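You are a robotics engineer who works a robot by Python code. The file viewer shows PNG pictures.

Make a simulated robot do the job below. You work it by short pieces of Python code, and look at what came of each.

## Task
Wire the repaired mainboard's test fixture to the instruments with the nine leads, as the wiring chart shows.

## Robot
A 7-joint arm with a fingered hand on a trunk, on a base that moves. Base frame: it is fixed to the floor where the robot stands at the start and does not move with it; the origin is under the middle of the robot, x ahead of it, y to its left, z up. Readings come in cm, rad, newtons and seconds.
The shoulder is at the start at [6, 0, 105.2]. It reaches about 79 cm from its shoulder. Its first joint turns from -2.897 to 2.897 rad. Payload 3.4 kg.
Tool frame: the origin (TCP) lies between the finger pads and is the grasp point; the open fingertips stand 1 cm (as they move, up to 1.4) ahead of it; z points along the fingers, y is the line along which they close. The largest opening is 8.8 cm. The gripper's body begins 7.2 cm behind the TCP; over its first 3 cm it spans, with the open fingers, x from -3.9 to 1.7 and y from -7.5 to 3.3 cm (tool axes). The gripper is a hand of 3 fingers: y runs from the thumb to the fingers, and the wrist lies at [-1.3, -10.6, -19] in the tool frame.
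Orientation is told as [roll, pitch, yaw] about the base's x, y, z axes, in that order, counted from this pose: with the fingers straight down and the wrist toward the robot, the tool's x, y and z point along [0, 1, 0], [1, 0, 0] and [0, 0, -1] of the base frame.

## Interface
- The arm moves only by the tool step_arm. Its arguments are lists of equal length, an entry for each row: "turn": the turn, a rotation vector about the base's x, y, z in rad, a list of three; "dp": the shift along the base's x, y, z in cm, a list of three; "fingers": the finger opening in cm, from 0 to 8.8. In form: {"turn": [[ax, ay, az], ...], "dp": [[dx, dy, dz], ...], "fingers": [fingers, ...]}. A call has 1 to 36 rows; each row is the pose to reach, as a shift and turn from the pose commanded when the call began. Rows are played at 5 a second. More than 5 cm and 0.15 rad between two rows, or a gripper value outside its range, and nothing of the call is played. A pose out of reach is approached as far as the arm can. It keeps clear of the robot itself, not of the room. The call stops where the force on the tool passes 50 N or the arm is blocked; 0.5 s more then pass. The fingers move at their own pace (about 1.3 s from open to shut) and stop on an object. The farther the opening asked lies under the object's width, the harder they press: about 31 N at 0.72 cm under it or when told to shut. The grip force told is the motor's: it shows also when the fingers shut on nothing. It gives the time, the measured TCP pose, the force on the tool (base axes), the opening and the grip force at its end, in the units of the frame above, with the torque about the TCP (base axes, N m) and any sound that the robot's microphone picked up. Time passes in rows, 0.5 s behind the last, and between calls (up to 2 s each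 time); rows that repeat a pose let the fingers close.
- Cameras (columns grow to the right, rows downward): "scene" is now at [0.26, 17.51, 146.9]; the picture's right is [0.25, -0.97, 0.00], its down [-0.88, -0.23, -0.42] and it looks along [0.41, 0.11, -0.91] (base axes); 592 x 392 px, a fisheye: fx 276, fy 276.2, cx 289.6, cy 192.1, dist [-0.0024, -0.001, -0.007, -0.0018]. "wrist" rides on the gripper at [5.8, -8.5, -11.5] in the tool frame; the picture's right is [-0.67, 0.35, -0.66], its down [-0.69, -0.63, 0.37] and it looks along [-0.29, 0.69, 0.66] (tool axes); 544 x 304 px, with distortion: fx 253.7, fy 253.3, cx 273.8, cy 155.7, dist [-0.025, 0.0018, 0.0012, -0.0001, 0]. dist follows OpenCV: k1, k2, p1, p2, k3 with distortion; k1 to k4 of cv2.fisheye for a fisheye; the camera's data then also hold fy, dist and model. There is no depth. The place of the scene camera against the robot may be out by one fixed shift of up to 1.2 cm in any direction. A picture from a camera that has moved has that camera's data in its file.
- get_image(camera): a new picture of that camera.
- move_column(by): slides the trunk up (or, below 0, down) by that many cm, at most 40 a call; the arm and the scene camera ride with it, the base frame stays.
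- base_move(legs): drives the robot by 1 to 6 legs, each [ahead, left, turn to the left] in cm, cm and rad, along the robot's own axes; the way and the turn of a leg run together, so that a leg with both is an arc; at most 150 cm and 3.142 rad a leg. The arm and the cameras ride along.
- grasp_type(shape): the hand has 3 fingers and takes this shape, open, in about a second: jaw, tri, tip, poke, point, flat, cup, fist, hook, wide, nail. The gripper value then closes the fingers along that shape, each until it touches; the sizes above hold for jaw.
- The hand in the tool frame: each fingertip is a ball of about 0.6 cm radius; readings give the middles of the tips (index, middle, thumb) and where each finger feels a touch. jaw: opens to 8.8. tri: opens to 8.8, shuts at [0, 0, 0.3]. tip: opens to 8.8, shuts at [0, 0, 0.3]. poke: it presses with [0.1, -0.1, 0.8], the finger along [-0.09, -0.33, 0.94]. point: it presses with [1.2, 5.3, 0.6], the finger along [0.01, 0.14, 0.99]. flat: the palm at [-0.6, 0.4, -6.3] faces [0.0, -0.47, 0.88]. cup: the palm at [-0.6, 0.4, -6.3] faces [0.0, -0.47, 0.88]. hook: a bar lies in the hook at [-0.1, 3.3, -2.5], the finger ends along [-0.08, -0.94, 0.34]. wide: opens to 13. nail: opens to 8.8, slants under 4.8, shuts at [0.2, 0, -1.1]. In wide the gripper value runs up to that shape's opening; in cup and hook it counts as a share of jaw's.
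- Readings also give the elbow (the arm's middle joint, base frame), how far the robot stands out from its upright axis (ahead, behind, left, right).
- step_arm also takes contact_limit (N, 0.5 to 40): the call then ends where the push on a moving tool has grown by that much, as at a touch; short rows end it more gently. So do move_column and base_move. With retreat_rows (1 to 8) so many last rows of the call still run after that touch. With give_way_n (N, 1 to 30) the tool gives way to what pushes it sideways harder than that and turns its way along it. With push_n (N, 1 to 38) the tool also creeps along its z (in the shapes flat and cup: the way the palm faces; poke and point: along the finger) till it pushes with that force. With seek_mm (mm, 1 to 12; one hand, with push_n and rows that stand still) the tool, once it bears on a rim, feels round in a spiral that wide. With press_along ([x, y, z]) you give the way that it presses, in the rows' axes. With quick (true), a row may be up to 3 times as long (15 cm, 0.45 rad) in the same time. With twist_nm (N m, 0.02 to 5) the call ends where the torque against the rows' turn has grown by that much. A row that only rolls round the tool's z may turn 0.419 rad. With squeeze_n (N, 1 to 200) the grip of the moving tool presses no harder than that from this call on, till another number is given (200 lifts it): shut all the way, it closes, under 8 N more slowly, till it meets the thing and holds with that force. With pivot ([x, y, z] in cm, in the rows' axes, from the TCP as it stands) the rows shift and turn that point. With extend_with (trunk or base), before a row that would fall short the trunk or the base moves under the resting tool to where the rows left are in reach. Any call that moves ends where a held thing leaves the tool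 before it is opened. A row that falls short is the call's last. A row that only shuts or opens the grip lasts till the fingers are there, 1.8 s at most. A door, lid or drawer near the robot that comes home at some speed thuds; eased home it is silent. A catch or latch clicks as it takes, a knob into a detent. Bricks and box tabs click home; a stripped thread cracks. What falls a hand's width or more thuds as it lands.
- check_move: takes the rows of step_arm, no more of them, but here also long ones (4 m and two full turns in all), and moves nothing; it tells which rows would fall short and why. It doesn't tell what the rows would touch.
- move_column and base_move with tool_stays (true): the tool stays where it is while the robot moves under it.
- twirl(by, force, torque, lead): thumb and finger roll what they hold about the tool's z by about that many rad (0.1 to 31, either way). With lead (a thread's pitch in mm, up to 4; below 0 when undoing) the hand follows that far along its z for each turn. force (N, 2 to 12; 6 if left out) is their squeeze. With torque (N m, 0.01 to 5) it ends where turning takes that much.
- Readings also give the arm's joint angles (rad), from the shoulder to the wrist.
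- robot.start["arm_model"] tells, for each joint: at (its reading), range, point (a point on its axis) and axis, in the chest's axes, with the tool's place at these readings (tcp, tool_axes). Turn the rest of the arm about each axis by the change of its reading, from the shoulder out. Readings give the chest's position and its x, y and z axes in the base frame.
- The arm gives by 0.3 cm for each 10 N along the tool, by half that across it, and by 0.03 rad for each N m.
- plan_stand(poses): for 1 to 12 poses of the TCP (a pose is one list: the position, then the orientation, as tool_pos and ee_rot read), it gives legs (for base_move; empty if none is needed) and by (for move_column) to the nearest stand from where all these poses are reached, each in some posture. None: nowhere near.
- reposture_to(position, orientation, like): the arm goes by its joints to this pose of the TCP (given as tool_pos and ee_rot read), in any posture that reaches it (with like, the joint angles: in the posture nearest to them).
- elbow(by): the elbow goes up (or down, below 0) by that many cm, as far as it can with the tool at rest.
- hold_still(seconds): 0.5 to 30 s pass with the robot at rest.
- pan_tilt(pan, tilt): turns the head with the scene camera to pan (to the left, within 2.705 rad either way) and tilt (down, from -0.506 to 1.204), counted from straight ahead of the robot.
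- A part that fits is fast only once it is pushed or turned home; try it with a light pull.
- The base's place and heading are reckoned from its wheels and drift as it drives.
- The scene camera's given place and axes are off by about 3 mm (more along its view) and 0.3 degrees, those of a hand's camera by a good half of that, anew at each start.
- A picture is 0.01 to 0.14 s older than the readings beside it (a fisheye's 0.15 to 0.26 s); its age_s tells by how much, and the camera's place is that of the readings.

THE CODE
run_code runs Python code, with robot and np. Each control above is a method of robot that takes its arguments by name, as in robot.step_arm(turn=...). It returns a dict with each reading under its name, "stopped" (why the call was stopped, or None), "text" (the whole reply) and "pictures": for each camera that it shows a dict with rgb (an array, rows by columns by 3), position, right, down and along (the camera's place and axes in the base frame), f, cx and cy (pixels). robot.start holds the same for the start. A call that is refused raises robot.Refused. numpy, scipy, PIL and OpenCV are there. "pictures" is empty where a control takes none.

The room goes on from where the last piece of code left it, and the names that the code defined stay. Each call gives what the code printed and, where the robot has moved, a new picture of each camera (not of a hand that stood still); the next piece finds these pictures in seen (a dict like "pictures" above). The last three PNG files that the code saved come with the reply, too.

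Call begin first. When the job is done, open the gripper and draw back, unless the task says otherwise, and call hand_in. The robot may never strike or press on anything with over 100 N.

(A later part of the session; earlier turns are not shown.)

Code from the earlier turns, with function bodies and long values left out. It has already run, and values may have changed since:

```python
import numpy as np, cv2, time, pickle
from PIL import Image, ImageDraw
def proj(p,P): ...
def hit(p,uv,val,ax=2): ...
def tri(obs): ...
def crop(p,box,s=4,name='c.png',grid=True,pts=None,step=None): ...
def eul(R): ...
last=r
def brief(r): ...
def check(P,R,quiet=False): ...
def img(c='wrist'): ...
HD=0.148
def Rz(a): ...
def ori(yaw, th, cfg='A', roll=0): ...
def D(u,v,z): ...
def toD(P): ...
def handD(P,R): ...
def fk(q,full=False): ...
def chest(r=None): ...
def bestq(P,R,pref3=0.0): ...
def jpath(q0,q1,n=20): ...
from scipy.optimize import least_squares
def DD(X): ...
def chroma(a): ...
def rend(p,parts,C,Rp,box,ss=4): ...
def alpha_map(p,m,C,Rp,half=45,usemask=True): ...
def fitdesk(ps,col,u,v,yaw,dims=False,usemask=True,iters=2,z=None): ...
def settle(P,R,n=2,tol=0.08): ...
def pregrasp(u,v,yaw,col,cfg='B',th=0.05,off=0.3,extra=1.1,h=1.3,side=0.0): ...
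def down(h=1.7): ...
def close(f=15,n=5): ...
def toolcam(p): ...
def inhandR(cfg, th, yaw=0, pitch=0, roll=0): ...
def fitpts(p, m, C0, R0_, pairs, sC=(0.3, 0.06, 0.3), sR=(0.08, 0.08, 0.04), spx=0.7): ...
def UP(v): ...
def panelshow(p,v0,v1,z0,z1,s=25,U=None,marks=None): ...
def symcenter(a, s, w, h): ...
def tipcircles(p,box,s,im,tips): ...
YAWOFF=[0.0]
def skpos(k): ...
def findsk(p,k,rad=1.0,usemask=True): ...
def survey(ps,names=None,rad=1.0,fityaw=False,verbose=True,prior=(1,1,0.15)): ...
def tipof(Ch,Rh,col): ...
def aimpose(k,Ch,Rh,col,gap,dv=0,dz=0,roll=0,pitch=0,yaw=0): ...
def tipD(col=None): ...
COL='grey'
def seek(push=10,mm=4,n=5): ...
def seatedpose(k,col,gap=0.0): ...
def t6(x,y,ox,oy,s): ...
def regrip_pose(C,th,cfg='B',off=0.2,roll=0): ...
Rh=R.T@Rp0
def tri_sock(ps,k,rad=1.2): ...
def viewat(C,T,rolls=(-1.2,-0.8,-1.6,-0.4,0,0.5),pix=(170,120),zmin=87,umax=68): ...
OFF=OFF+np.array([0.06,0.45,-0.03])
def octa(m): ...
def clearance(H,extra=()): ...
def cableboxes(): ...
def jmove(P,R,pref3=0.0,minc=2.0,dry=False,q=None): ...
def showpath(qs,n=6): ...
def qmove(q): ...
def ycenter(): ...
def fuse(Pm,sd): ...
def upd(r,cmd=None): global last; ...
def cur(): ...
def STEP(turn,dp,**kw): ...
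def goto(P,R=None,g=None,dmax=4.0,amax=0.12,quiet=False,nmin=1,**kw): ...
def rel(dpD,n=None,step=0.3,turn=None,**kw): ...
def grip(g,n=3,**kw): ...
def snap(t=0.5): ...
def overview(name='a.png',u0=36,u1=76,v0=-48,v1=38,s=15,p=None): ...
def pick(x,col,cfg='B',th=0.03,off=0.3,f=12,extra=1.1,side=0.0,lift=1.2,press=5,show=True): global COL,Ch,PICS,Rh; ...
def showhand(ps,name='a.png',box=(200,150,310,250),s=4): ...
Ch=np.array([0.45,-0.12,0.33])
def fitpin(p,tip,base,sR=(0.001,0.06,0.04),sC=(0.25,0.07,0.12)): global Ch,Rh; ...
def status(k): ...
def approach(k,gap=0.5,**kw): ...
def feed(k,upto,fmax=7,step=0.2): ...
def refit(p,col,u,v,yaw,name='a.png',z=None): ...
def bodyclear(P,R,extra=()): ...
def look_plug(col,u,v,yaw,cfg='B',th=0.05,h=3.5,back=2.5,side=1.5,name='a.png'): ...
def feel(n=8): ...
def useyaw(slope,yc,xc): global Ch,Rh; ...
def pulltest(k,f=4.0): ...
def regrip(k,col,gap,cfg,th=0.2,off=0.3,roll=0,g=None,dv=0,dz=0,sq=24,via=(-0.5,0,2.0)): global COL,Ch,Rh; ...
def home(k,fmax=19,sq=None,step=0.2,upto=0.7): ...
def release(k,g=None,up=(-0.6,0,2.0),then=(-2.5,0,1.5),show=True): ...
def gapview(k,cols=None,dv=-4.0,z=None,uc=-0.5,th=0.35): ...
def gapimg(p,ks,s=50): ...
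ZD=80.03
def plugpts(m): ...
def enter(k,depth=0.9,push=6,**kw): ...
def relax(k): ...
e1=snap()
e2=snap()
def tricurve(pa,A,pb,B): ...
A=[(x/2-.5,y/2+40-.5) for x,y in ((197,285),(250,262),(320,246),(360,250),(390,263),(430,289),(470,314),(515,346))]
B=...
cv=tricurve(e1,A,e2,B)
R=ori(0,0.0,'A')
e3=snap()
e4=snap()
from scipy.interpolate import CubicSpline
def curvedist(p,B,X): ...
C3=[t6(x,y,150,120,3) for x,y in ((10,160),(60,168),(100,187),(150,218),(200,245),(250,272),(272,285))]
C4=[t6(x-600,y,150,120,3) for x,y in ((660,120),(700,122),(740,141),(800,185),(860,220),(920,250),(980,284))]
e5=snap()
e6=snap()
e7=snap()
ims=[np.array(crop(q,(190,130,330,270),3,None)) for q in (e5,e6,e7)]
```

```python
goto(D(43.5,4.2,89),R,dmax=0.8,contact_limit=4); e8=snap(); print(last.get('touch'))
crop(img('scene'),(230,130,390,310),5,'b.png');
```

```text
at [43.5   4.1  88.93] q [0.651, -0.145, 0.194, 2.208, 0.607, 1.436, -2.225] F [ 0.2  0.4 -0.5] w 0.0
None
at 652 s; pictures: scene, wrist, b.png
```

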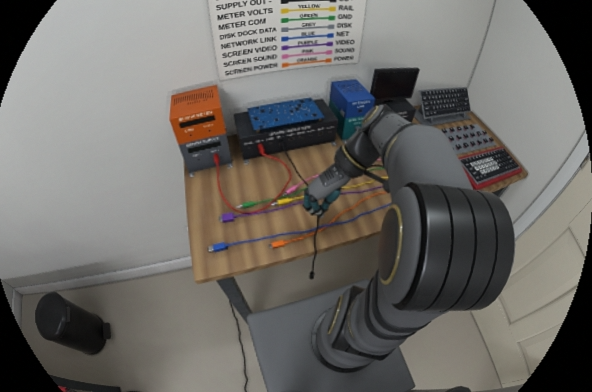

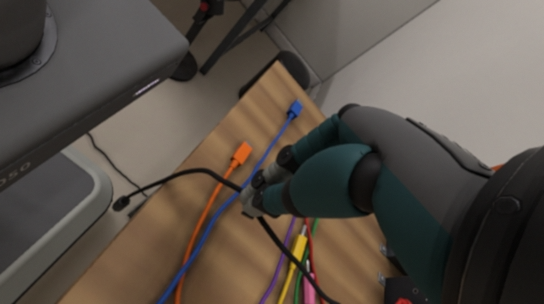

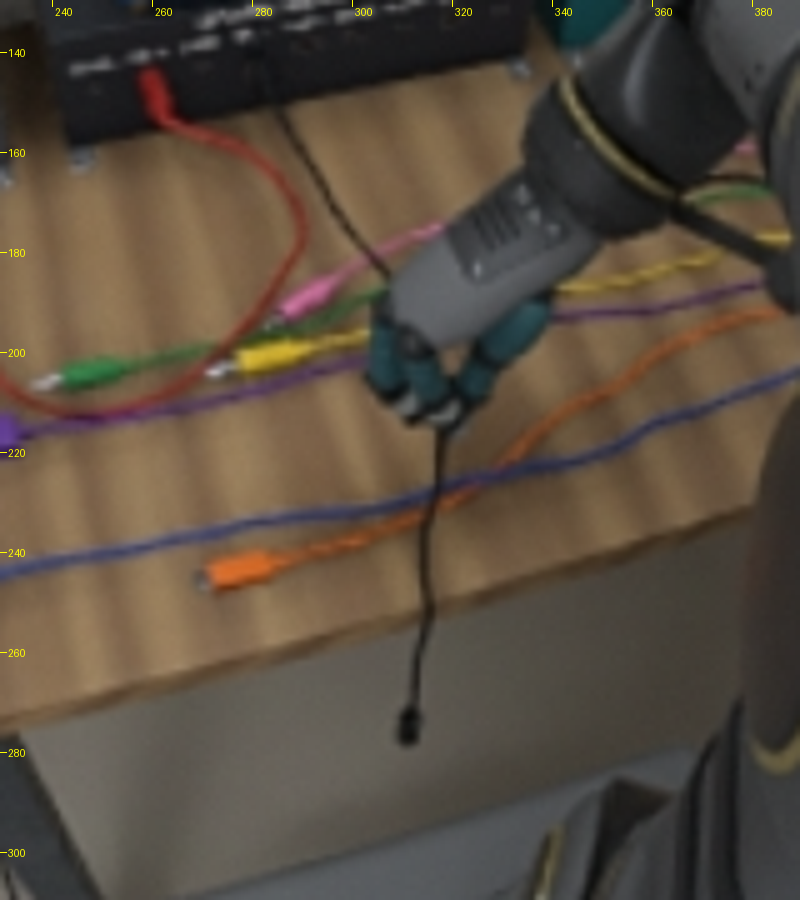

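```python
S0=np.array([68.3,4.7,84.5])
for P_ in ((45.3,4.3,93),(48,4.4,98),(52.5,4.6,103),(54,5,104.3)):
    print(np.linalg.norm(np.array(P_)-S0)); goto(D(*P_),R,dmax=0.8,contact_limit=3)
e9=snap(2.0)
crop(img('scene'),(200,90,400,310),5,'b.png');
```

```text
24.5236620430147
at [45.29  4.24 93.04] q [0.628, -0.141, 0.202, 2.059, 0.606, 1.536, -2.129] F [ 0.6 -0.9 -0.4] w 0.0
24.380935174845117
at [48.04  4.4  97.89] q [0.602, -0.068, 0.222, 1.834, 0.602, 1.641, -1.997] F [ 0.1  0.3 -0.5] w 0.0
24.32899504706267
at [ 52.4    4.56 103.06] q [0.56, 0.082, 0.25, 1.501, 0.604, 1.744, -1.827] F [ 0.4  0.1 -0.4] w 0.0
24.42580602559514
at [ 54.05   4.97 104.38] q [0.532, 0.161, 0.265, 1.368, 0.592, 1.778, -1.763] F [ 0.4 -0.2 -0.3] w 0.0
at 665 s; pictures: scene, wrist, b.png
```

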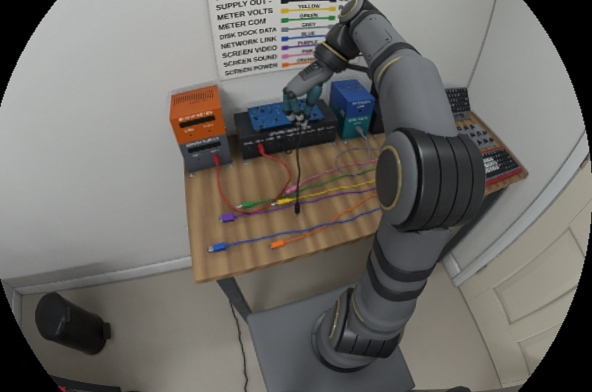

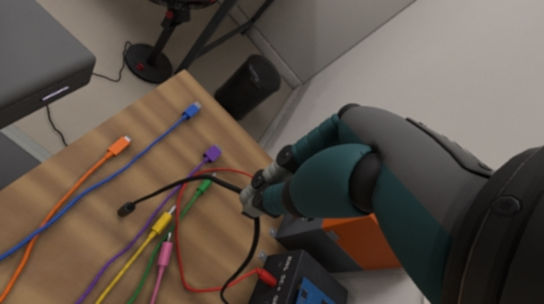

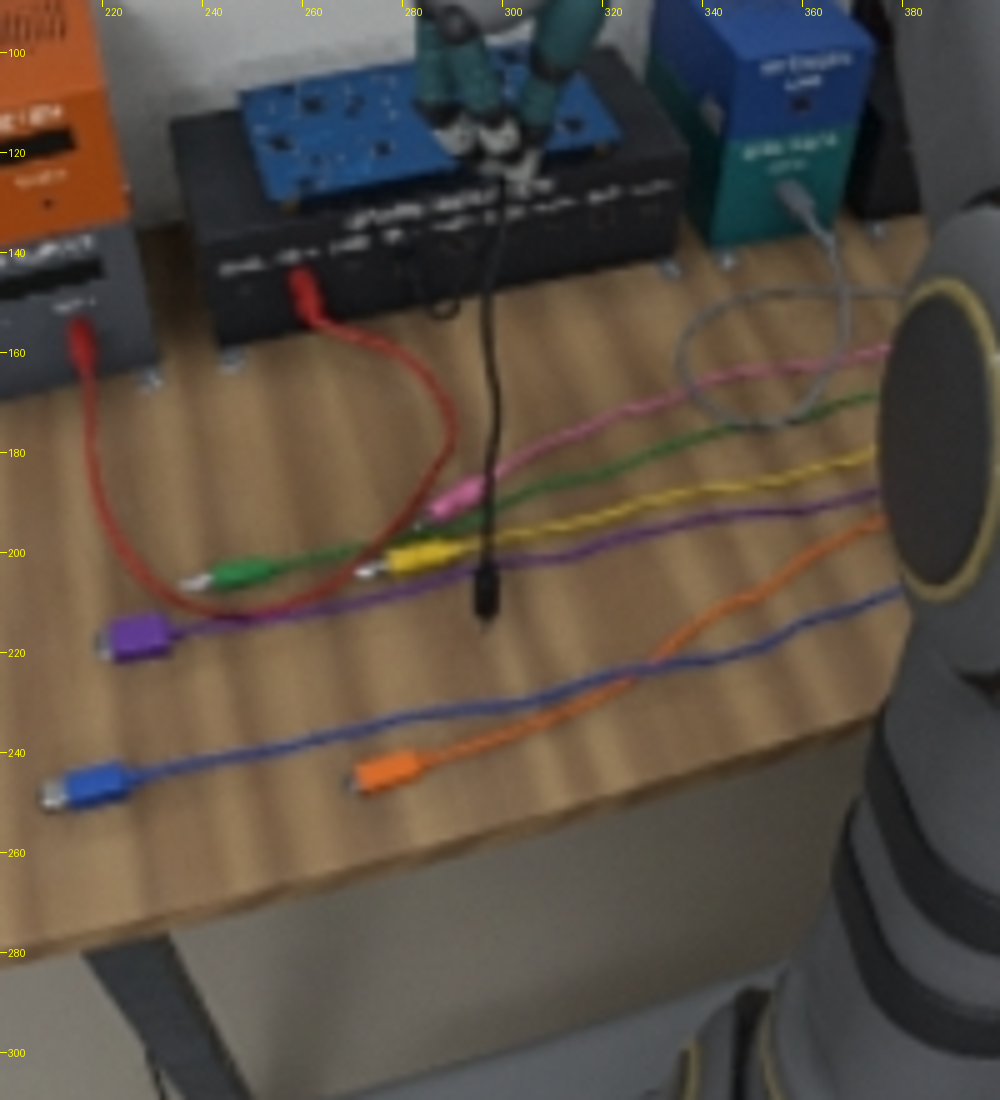

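```python
def scn():
    p=dict(img('scene')); p['position']=np.array(p['position'])+Rz(HD)@np.array([-1.0,0.6,0]); return p
X,e=tri([(e9,(124,210)),(scn(),(296.8,207.5))]); print(toD(X),e)
R=ori(-1.1,0.0,'A')
goto(D(53,9,103),R,dmax=0.8,amax=0.06,contact_limit=3); e10=snap(2.0); s10=scn()
Image.fromarray(np.hstack([np.array(crop(e10,(40,80,320,304),3,None)),np.array(crop(s10,(200,80,360,304),3,None))])).save('a.png')
```

```text
[49.341  6.792 83.383] [array([ 0.6, -0.1]), array([0.2, 0.1])]
at [ 53.05   9.02 103.02] q [0.661, -0.391, 0.412, 1.936, 0.628, 1.112, -0.862] F [-0.2  0.2 -0.4] w 0.0
at 671 s; pictures: scene, wrist, a.png
```

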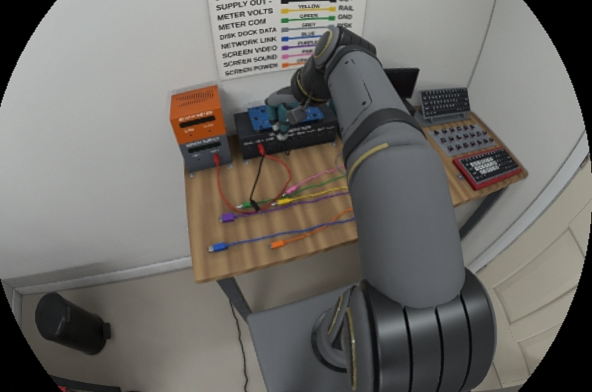

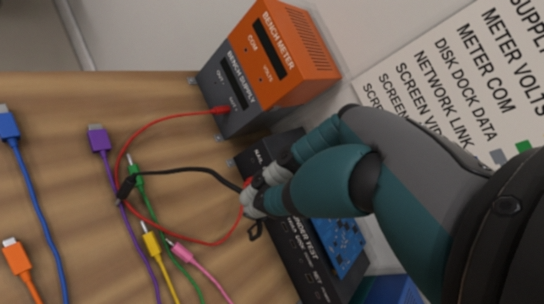

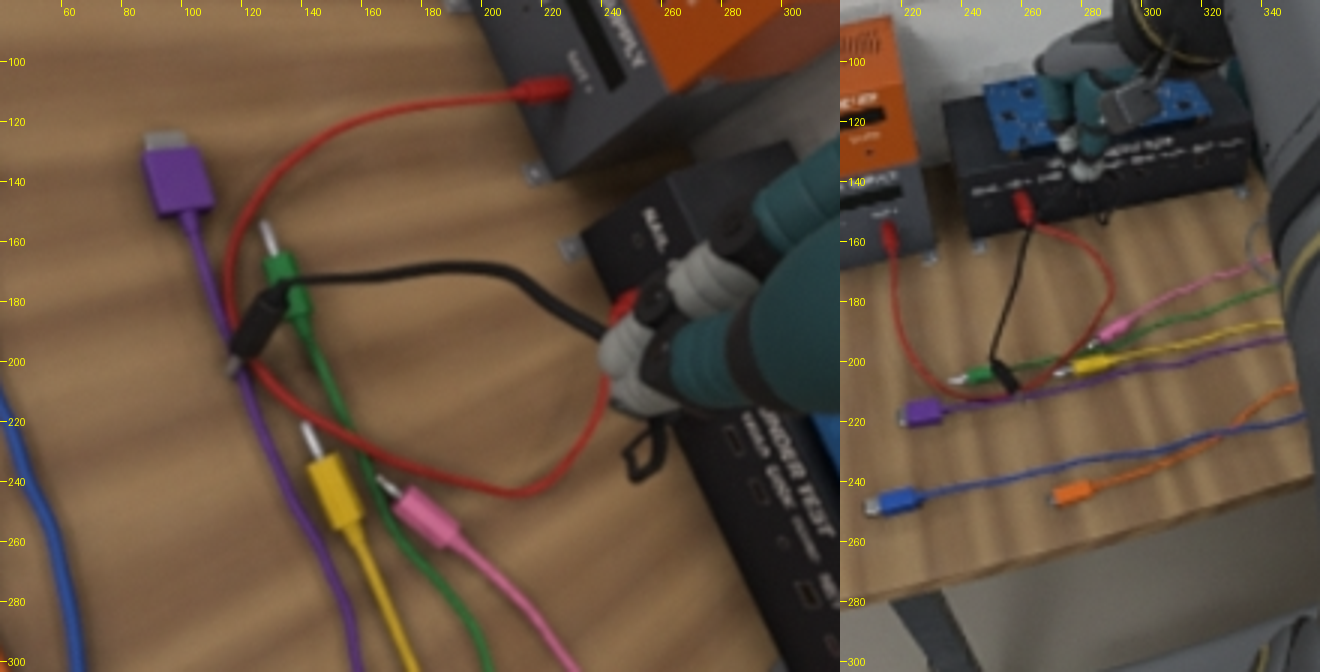

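```python
goto(D(57,8,106),R,dmax=0.6,contact_limit=2.5)
goto(D(64,10,106),R,dmax=0.6,contact_limit=2.5); e10=snap(2.0); s10=scn()
Image.fromarray(np.hstack([np.array(crop(e10,(40,80,320,304),3,None)),np.array(crop(s10,(200,80,360,304),3,None))])).save('a.png')
```

```text
at [ 56.88   8.02 105.95] q [0.682, -0.215, 0.463, 1.702, 0.532, 1.147, -0.777] F [ 1.8 -0.2  0.7] w 0.0
at [ 63.97   9.86 105.97] q [0.588, 0.098, 0.588, 1.407, 0.265, 1.086, -0.545] F [ 0.5  0.1 -1. ] w 0.0
at 679 s; pictures: scene, wrist, a.png
```

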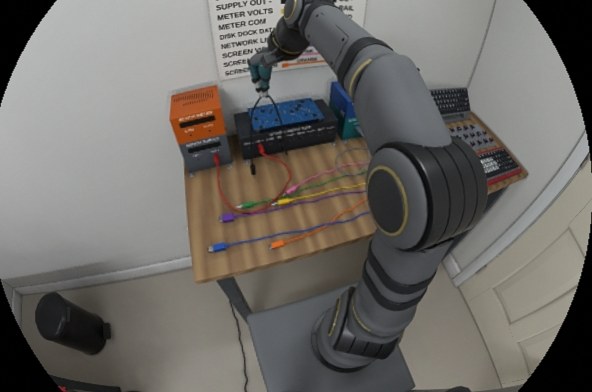

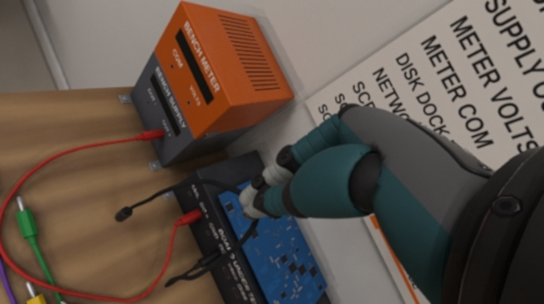

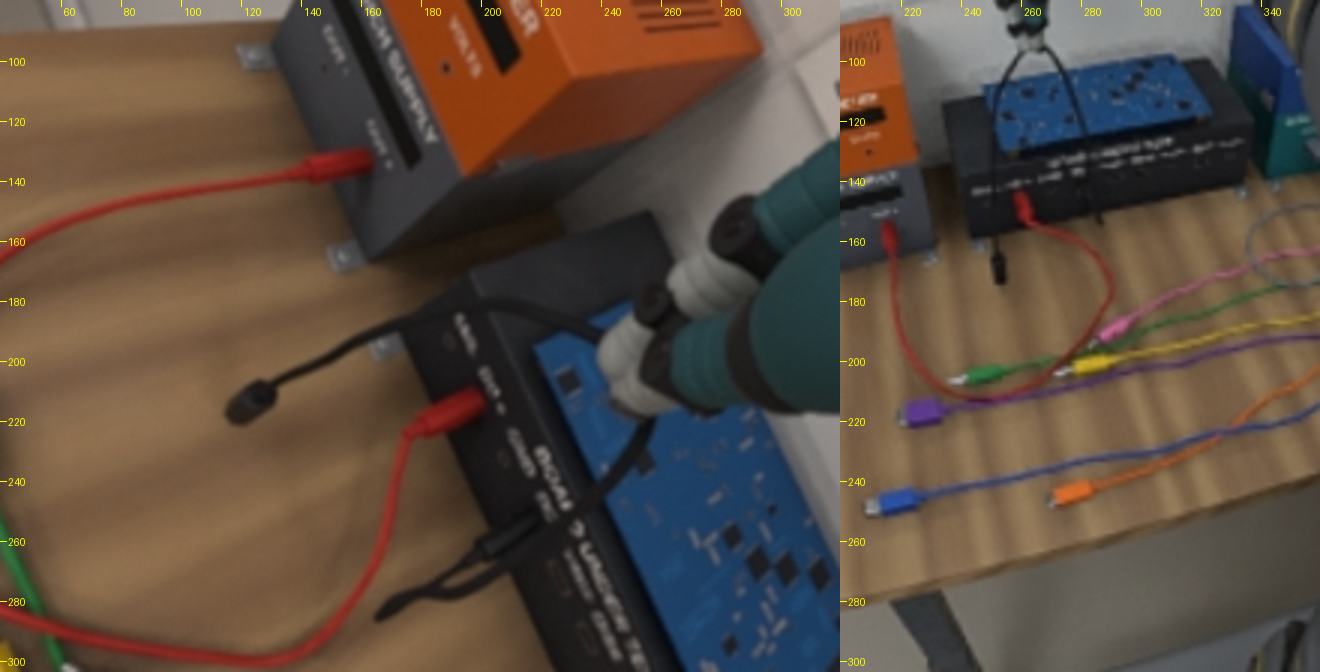

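```python
X,e=tri([(e10,(123,213.5)),(s10,(252.3,169))]); X=toD(X); print(X,e)
P0=toD(cur()[0]); sh=np.array([63.5,19.5,0])-X*[1,1,0]; print(sh)
P1=P0+sh+np.array([0,0,-(X[2]-2.9-ZD)+0.3]); print(P1,np.linalg.norm(P1-S0))
goto(D(*P1),R,dmax=0.6,contact_limit=2.5); snap(1.5)
goto(D(*(P1+[-1,-5,-2.0])),R,dmax=0.6,contact_limit=2.5); e11=snap(); s11=scn()
Image.fromarray(np.hstack([np.array(crop(e11,(40,80,320,304),3,None)),np.array(crop(s11,(200,80,360,304),3,None))])).save('a.png')
```

```text
[63.349 14.448 84.983] [array([0. , 0.4]), array([-0.2, -0. ])]
[0.151 5.052 0.   ]
[ 64.167  14.893 104.243] 22.600123071742647
at [ 64.18  14.92 104.27] q [0.492, 0.101, 0.63, 1.461, 0.185, 0.997, -0.415] F [ 0.1 -0.2 -0.2] w 0.0
at [ 63.12   9.83 102.21] q [0.595, 0.038, 0.559, 1.587, 0.34, 0.977, -0.623] F [ 0.1 -0.4 -0.1] w 0.0
at 688 s; pictures: scene, wrist, a.png
```

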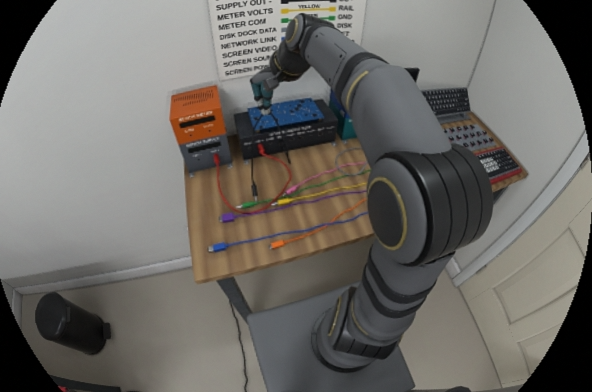

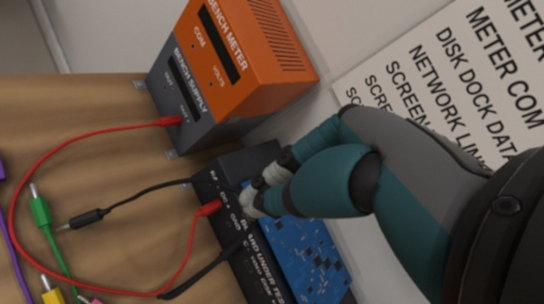

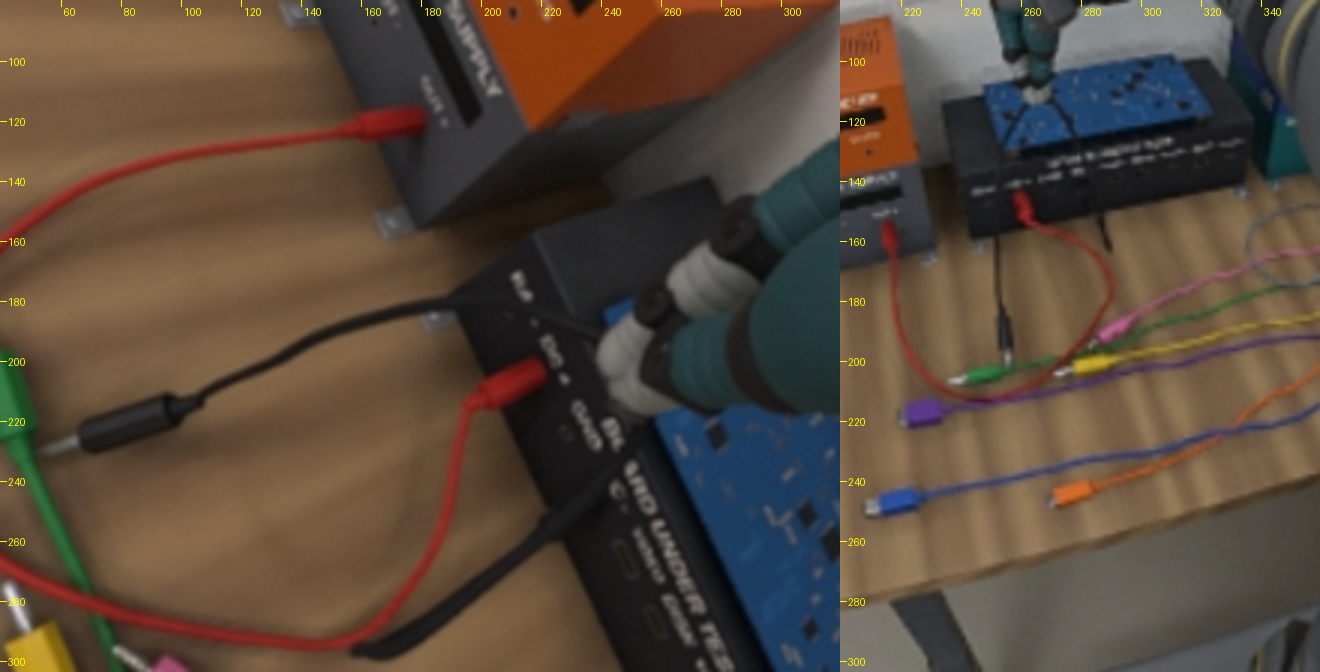

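```python
goto(D(66,12,106.5),R,dmax=0.6,contact_limit=2.5,quiet=True)
goto(D(67,16.5,104.6),R,dmax=0.6,contact_limit=2.5,quiet=True); snap(1.0)
goto(D(66.5,14,102),R,dmax=0.5,contact_limit=2.5,quiet=True); s12=scn()
goto(D(65,3,97),R,dmax=0.6,contact_limit=2.5); e11=snap(); s11=scn()
Image.fromarray(np.hstack([np.array(crop(e11,(0,0,280,224),3,None)),np.array(crop(s11,(200,80,360,304),3,None))])).save('a.png')
```

```text
at [65.    2.9  96.99] q [0.749, 0.162, 0.576, 1.627, 0.398, 0.894, -0.855] F [0.7 0.4 0.2] w 0.0
at 703 s; pictures: scene, wrist, a.png
```

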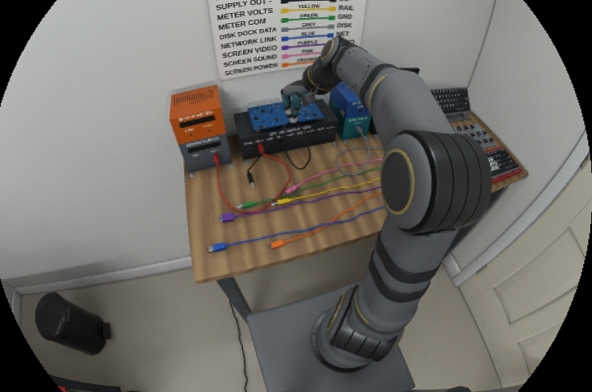

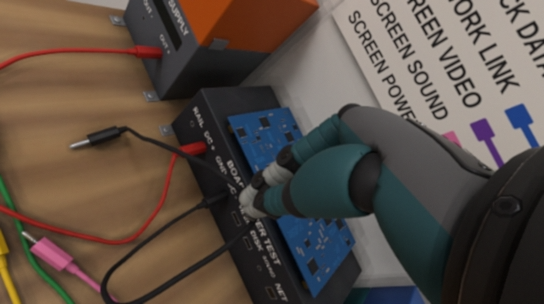

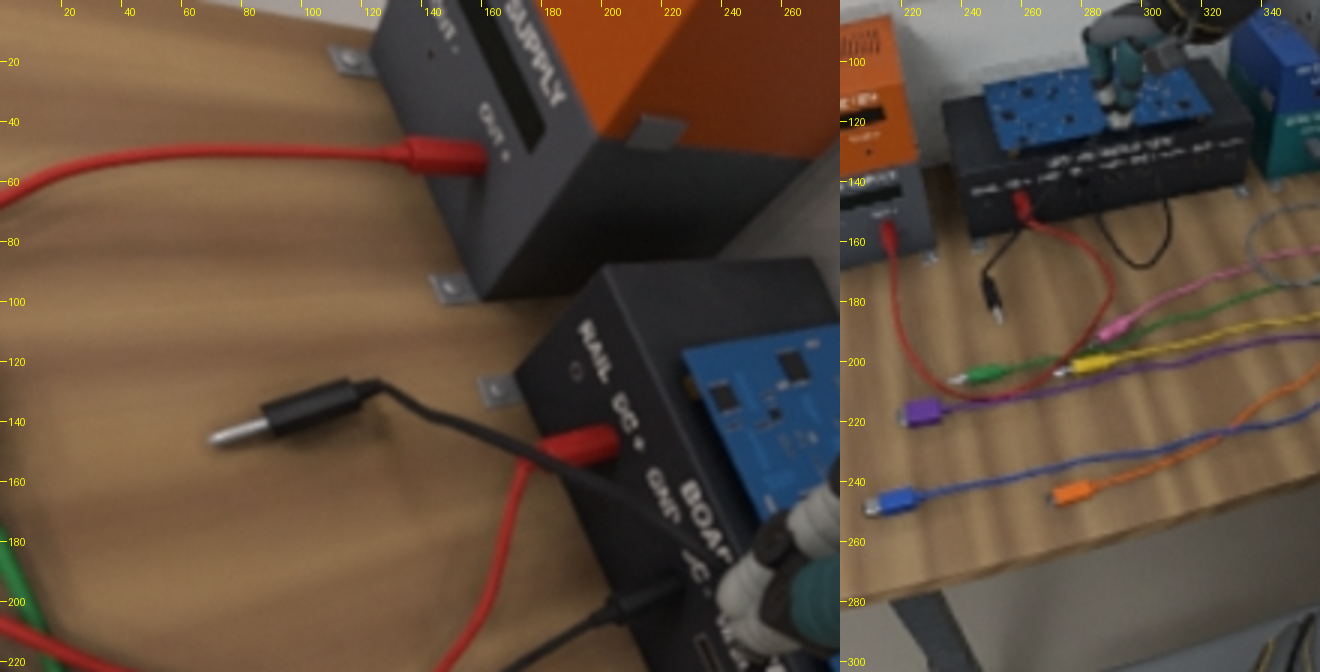

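```python
goto(D(61,-3,95),R,dmax=0.6,contact_limit=2.5,quiet=True)
goto(D(58,-5,88),R,dmax=0.6,contact_limit=2.5); e11=snap(); s11=scn()
Image.fromarray(np.hstack([np.array(crop(e11,(0,0,280,224),3,None)),np.array(crop(s11,(200,80,360,304),3,None))])).save('a.png')
```

```text
at [58.05 -5.06 88.  ] q [0.944, 0.101, 0.461, 1.983, 0.689, 0.799, -1.389] F [0.5 0.6 0.2] w 0.0
at 711 s; pictures: scene, wrist, a.png
```

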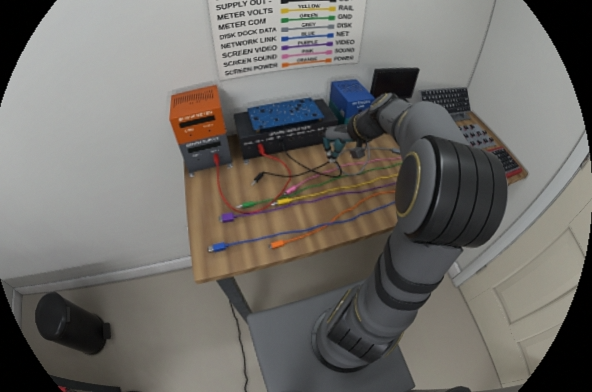

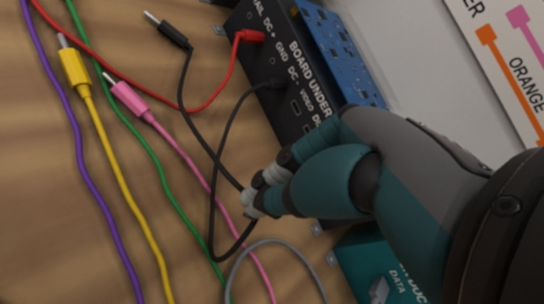

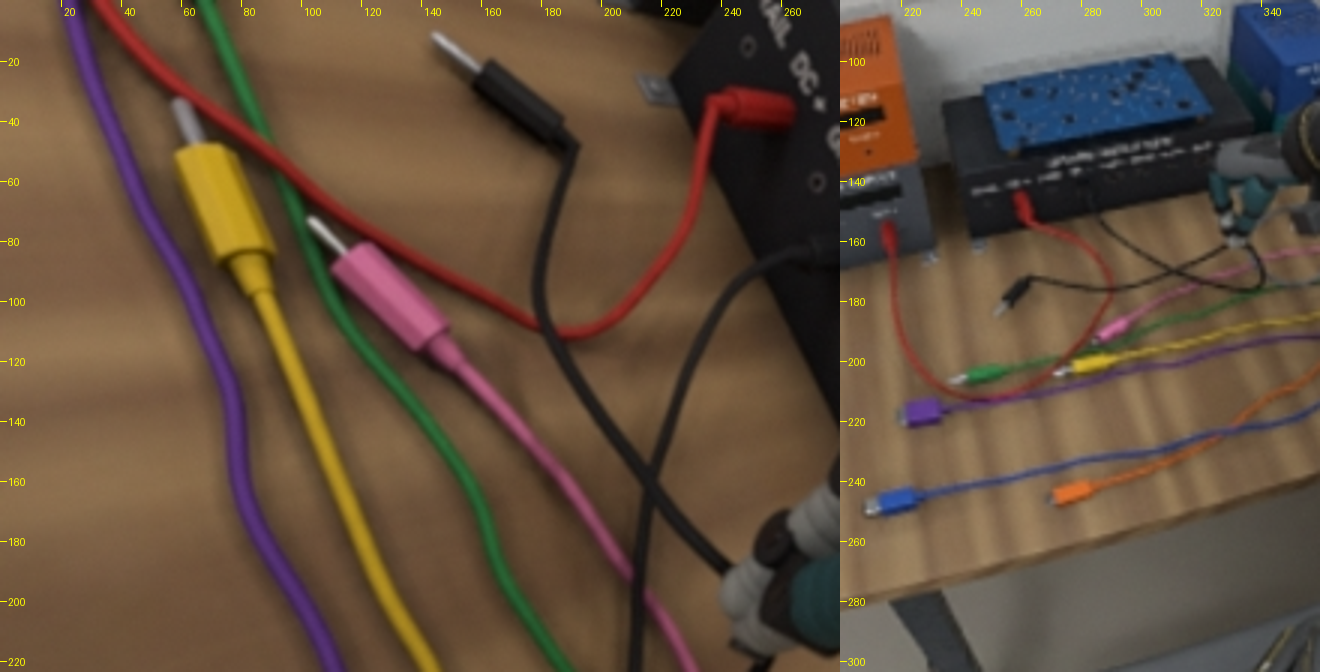

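```python
goto(D(54,-2,91),R,dmax=0.6,contact_limit=2.5,quiet=True)
goto(D(49.5,0.5,87),R,dmax=0.6,contact_limit=2.5,quiet=True)
goto(D(49.5,0,83.5),R,dmax=0.6,contact_limit=2.5); s11=scn()
grip(2.5,4); rel([0,0,6],step=1); snap(1.0); s12=scn()
Image.fromarray(np.hstack([np.array(crop(q,(200,120,370,270),4,None)) for q in (s11,s12)])).save('a.png')
```

```text
at [49.54  0.   83.59] q [0.962, -0.215, 0.443, 2.449, 1.002, 0.757, -1.698] F [ 0.1 -0.3  0.2] w 0.0
at 725 s; pictures: scene, wrist, a.png
```

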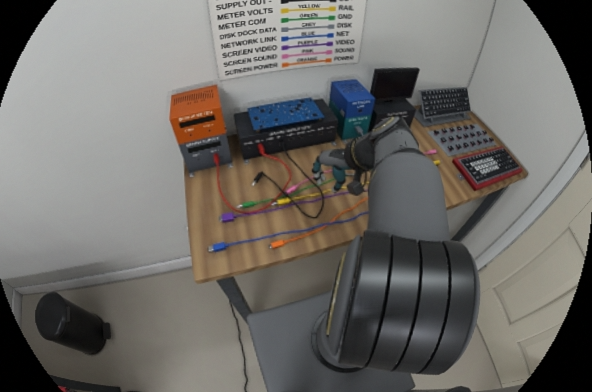

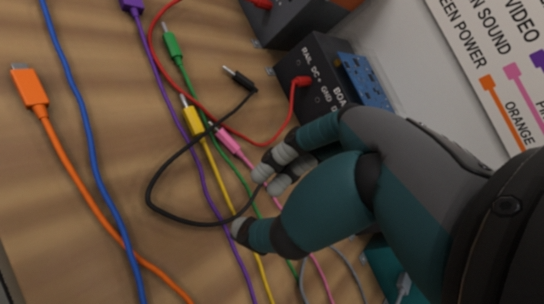

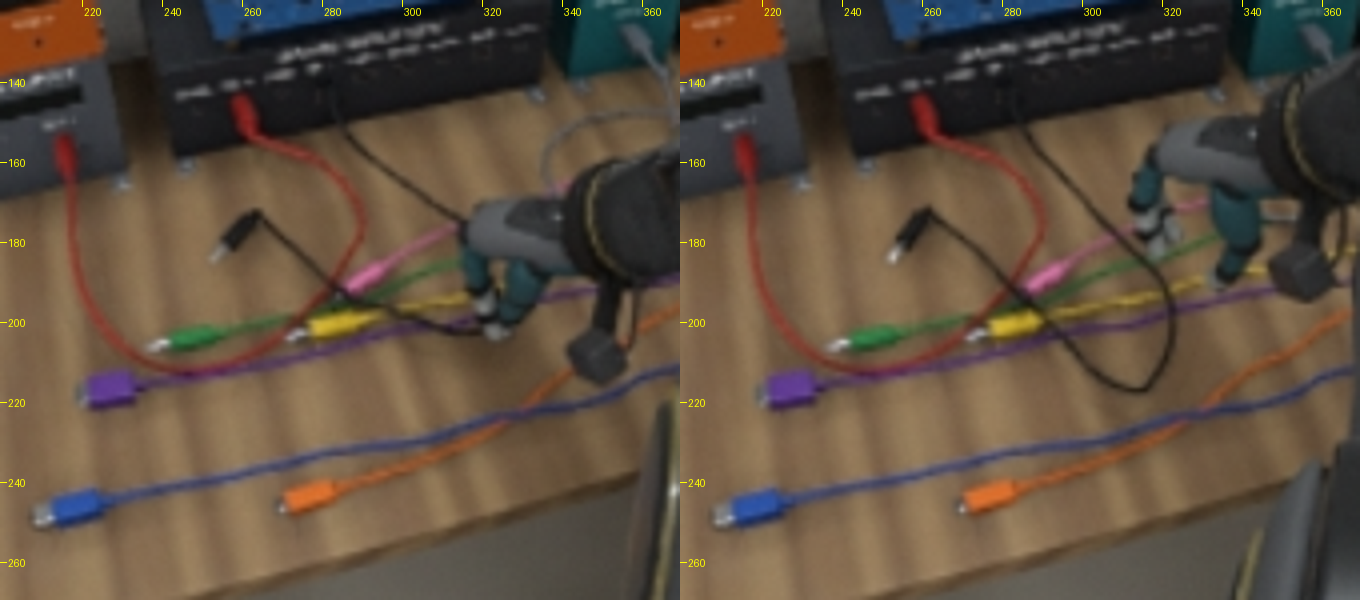

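```python
rel([6,3,8],step=2)
r=upd(robot.base_move(legs=[[2.3,2.0,0]],contact_limit=10)); print(toD(chest()[0]),r['robot x, y, heading'],r['stopped'])
r=upd(robot.move_column(by=5,contact_limit=10)); print(toD(chest()[0]),r['stopped'])
sv=[]
for C,T in ((D(50,10,104),D(72,20,88)),(D(50,31,104),D(72,19,87)),(D(49,22,98),D(72,14,87))):
    q=viewat(C,T,rolls=(-0.8,-0.4,-1.2,0),zmin=88,umax=67)
    if q is not None: sv.append(q); print(last['joint angles'])
x=survey(sv,rad=1.2,fityaw=True,prior=(1,1,0.1))
```

```text
[15.102  7.707 93.29 ] [28.07, 13.72, 0.151] None
[15.106  7.737 98.17 ] None
[0.368, -0.126, 0.086, 2.438, 1.597, 0.506, -1.271]
[0.29, -0.162, 1.033, 2.299, 2.112, -0.972, -0.827]
no view from [49. 22. 98.] [('ik', None), ('end', np.float64(87.8), np.float64(61.5)), ('ik', array([-0.483, -0.16 ,  0.   ,  2.479, -1.748,  0.821,  1.804])), ('end', np.float64(86.6), np.float64(60.4))]
   0 RAIL [0.22 0.12] 0.98 [1.5 0.7]
   0 OUT+ [0.09 0.17] 0.83 [0.5 0.6]
   0 OUT- [0.02 0.24] 0.97 [0.3 0.8]
   0 VOLTS [0.05 0.12] 0.99 [0.2 0.2]
   0 COM [-0.03  0.15] 0.99 [-0.3  0.3]
   1 RAIL [0.07 0.03] 0.96 [ 0.5 -0.2]
   1 DC+ [ 0.08 -0.02] 0.89 [ 0.7 -0.3]
   1 GND [ 0.01 -0.03] 0.92 [ 0.4 -0.3]
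   1 DC- [ 0.04 -0.06] 0.83 [ 0.7 -0.3]
   1 OUT+ [0.04 0.11] 0.87 [-0.2 -0. ]
   1 OUT- [0.01 0.19] 0.98 [-0.6  0.4]
   1 VOLTS [0.   0.07] 0.99 [-0.5 -0.5]
   1 COM [-0.02  0.11] 0.99 [-1.2 -0.3]
survey shift [-0.102  0.043  0.089 -0.006] 13
at 736 s; pictures: scene, wrist
```

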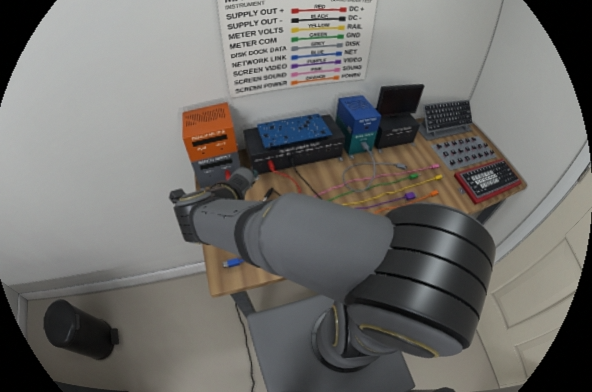

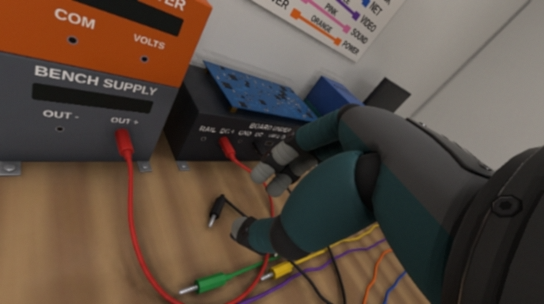

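```python
OFF=OFF+np.array([-0.1,0.04,0.07]); YAWOFF[0]=0.002
g=toD(hit(sv[-1],[(217,207),(210,224)],80.6)); yaw=np.arctan2(*(g[1]-g[0])[[1,0]]); print(g,yaw)
rel([0,-2,4],step=2)
def safe_jmove(P,R,pref3=0.0,minc=2.5):
    q=bestq(P,R,pref3)
    if q is None: raise RuntimeError('no ik')
    q0=np.array(last['joint angles']); c=clearance(jpath(q0,q,40),cableboxes()); print('q',np.round(q,2),'clear',round(c,1))
    if c<minc: raise RuntimeError('joint path too close')
    n=int(np.ceil(np.abs(q-q0).max()/1.3))
    for i in range(1,n): qmove(q0+(q-q0)*i/n)
    r=upd(robot.reposture_to(position=list(map(float,P)),orientation=eul(R).tolist(),like=q.tolist())); print('  at',np.round(toD(r['tool_pos']),1),r['joint angles'],r['stopped']); return r
safe_jmove(D(60,14,95),ori(yaw,0.02,'B'))
x,p=look_plug('black',g[0,0],g[0,1],yaw,'B',th=0.02,h=5)
```

```text
[[63.894 13.255 80.6  ]
 [61.858 15.114 80.6  ]] 2.4018734742695242
q [ 0.08  0.    0.    2.02  0.71  0.84 -1.32] clear 1.9
Traceback (most recent call last):
  File "code106", line 13, in <module>
    safe_jmove(D(60,14,95),ori(yaw,0.02,'B'))
    ~~~~~~~~~~^^^^^^^^^^^^^^^^^^^^^^^^^^^^^^^
  File "code106", line 9, in safe_jmove
    if c<minc: raise RuntimeError('joint path too close')
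               ^^^^^^^^^^^^^^^^^^^^^^^^^^^^^^^^^^^^^^^^^^
RuntimeError: joint path too close
at 737 s; pictures: scene, wrist
```

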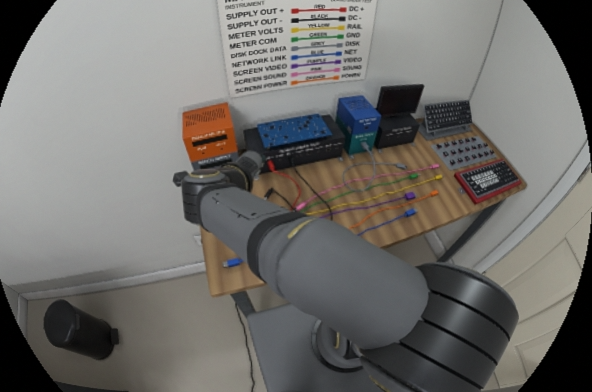

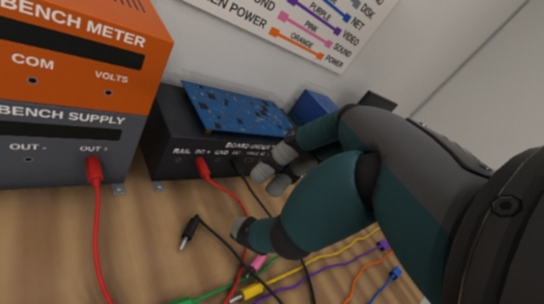

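```python
def run_q(q,P=None,R=None):
    q0=np.array(last['joint angles']); n=int(np.ceil(np.abs(q-q0).max()/1.3))
    for i in range(1,n+1):
        qi=q0+(q-q0)*i/n; cp,cR=chest(); p_,R_=fk(qi); Pi,Ri=cp+cR@p_,cR@R_
        if i==n and P is not None: Pi,Ri=P,R
        r=upd(robot.reposture_to(position=list(map(float,Pi)),orientation=eul(Ri).tolist(),like=qi.tolist()))
        if r['stopped']: brief(r); raise RuntimeError('stopped')
    print('  at',np.round(toD(r['tool_pos']),1),r['joint angles']); return r
def safe_jmove(P,R,pref3=0.0,minc=2.5):
    q=bestq(P,R,pref3)
    if q is None: raise RuntimeError('no ik')
    q0=np.array(last['joint angles']); ex=cableboxes(); c=clearance(jpath(q0,q,40),ex)
    if c>=minc: return run_q(q,P,R)
    Pd=toD(P)
    for du,dz in ((-4,6),(-8,10),(-10,16),(-14,20)):
        Pm=D(Pd[0]+du,Pd[1],Pd[2]+dz); qm=bestq(Pm,R,pref3)
        if qm is None: continue
        c=min(clearance(jpath(q0,qm,40),ex),clearance(jpath(qm,q,20),ex))
        if c>=minc: run_q(qm); return run_q(q,P,R)
    raise RuntimeError('joint path too close %.1f'%c)
safe_jmove(D(60,14,95),ori(yaw,0.02,'B'))
x,p=look_plug('black',g[0,0],g[0,1],yaw,'B',th=0.02,h=5)
```

```text
at [ 55.9  13.9 101. ] [0.164, -0.204, 0.061, 2.03, 0.641, 1.009, -1.192]
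  at [60.  13.9 95. ] [0.147, 0.005, 0.065, 2.011, 0.709, 0.846, -1.311]
clear 2.0
fit [63.758 13.609  2.289] 0.07 [0.155, 0.337, -0.007, 1.908, 0.88, 0.733, -1.611]
at 747 s; pictures: scene, wrist, a.png
```

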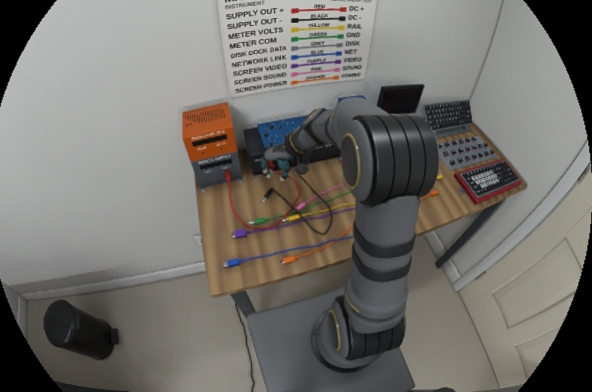

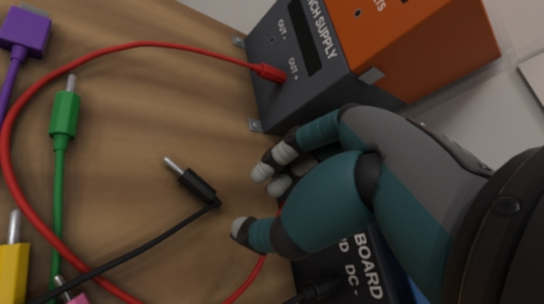

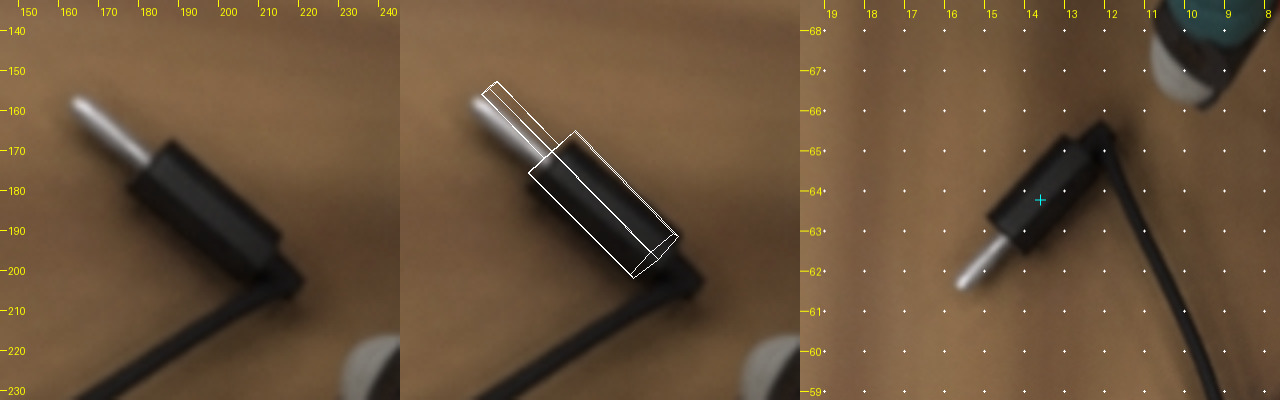

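```python
x=np.array([63.84,13.44,2.40])
pc=pick(x,'black','B',th=0.03,off=0.25,extra=0.85,press=5,lift=1.5,show=False)
snap(2); s_,yc,xc,T=feel(6); useyaw(s_,yc,xc); showhand(PICS[:2]+[snap()],box=(200,150,290,240),s=5)
```

```text
t 748.2 pos [75.58, 26.58, 82.23] rot [0.033, -0.004, 0.977] F [0.8, 0.5, 0.3] T [0.0, 0.0, 0.0] w 2.29 gf 0.0 stop None
    joint angles: [0.148, 0.391, 0.058, 1.983, 0.993, 0.614, -1.714]
    joints allow a turn about the tool's z of: [0.698, -2.793]
down: z 80.95 [None, [-0.99, 1.44, 0.93], None] True
pressed z 80.97 [-0.08, 0.71, 3.39] [None, [-1.07, 1.57, 1.1], None]
shut w 1.0 12.2 [0.32, 0.58, 4.02] [[0.76, 0.59, 0.26], [-0.73, 0.57, 0.31], [0.13, -0.92, 0.4]] [[0.68, 0.98, 0.31], [-0.85, 0.86, 0.35], [0.06, -1.09, 0.18]]
by desk fit [ 0.022 -0.175  0.376]
lifted w 0.97 11.9 [[0.67, 0.55, 0.33], [-0.83, 0.53, 0.26], [0.04, -0.86, 0.23]] [[0.68, 0.98, 0.31], [-0.85, 0.86, 0.35], [0.06, -1.09, 0.18]] None
feel [[0.7, 0.59, 0.3], [-0.72, 0.5, 0.3], [-0.08, -0.8, 0.25]] dy/dx 0.059 yc -0.13 gap 1.35
tip in tool [2.975 0.048 0.47 ]
at 762 s; pictures: scene, wrist, a.png
```

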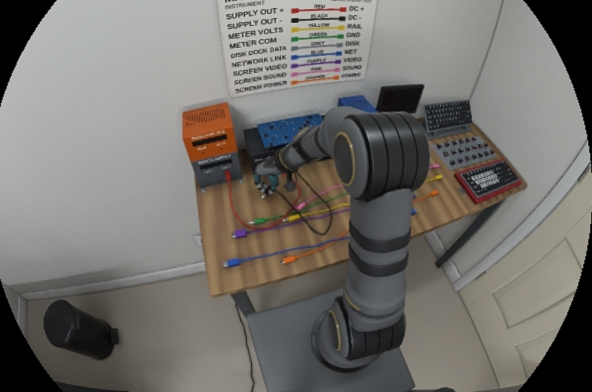

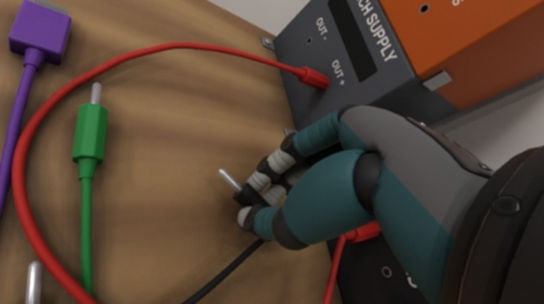

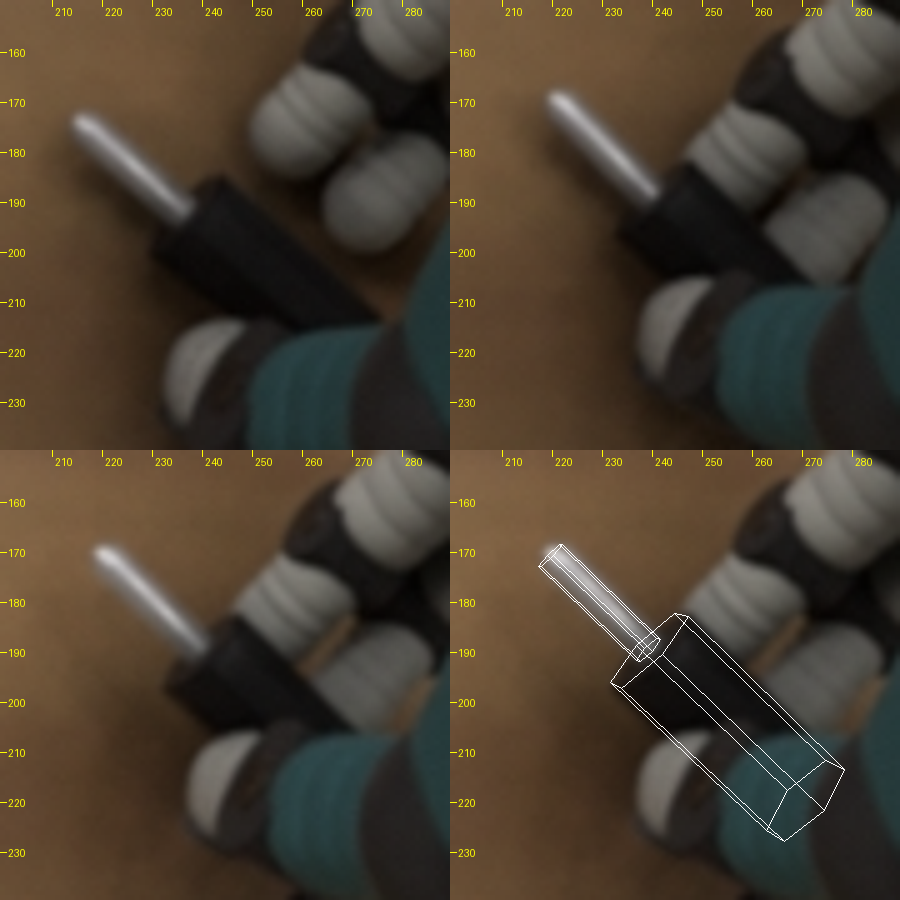

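```python
goto(D(61,16,89),ori(2.0,0.03,'B'),dmax=1.0,amax=0.08,quiet=True)
goto(D(58,24,91),ori(1.0,0.03,'B'),dmax=1.0,amax=0.08,quiet=True)
P,R=aimpose('OUT-',Ch,Rh,COL,8,dz=3,roll=0.1); print(check(P,R,quiet=True)['text'][:60]); goto(P,R,dmax=1.0,amax=0.08)
a=snap(); survey([a],['OUT-','COM','VOLTS']); s_,yc,xc,T=feel(5); useyaw(s_,yc,xc)
Pf,Rf=aimpose('OUT-',Ch,Rh,COL,-1.0,roll=0.1); print(check(Pf,Rf,quiet=True)['text'][:150], handD(Pf,Rf)[3:5])
showhand([a],box=(200,150,290,240),s=5); crop(img('scene'),(180,120,370,280),5,'b.png');
```

```text
every row is in reach
fingertips at the last pose, as now be
at [60.97 27.86 87.95] q [-0.442, 0.607, 0.305, 1.426, -0.621, 1.497, 2.421] F [-0.6 -0.2 -0.6] w 0.77
   0 OUT- [-0.08 -0.27] 0.95 [-0. -0.]
survey shift [-0.109  0.043 -0.001  0.   ] 1
feel [[0.81, 0.49, 0.33], [-0.7, 0.46, 0.27], [-0.0, -0.8, 0.23]] dy/dx 0.02 yc -0.16 gap 1.27
tip in tool [ 2.979 -0.1    0.471]
every row is in reach
fingertips at the last pose, as now bent (base frame): [[80.3, 41.3, 84.6], [78.9, 41.2, 84.6], [79.3, 43.3, 84.9]] [[ 67.987  36.626 104.802]
 [ 75.354  35.326  97.379]]
at 774 s; pictures: scene, wrist, a.png, b.png
```

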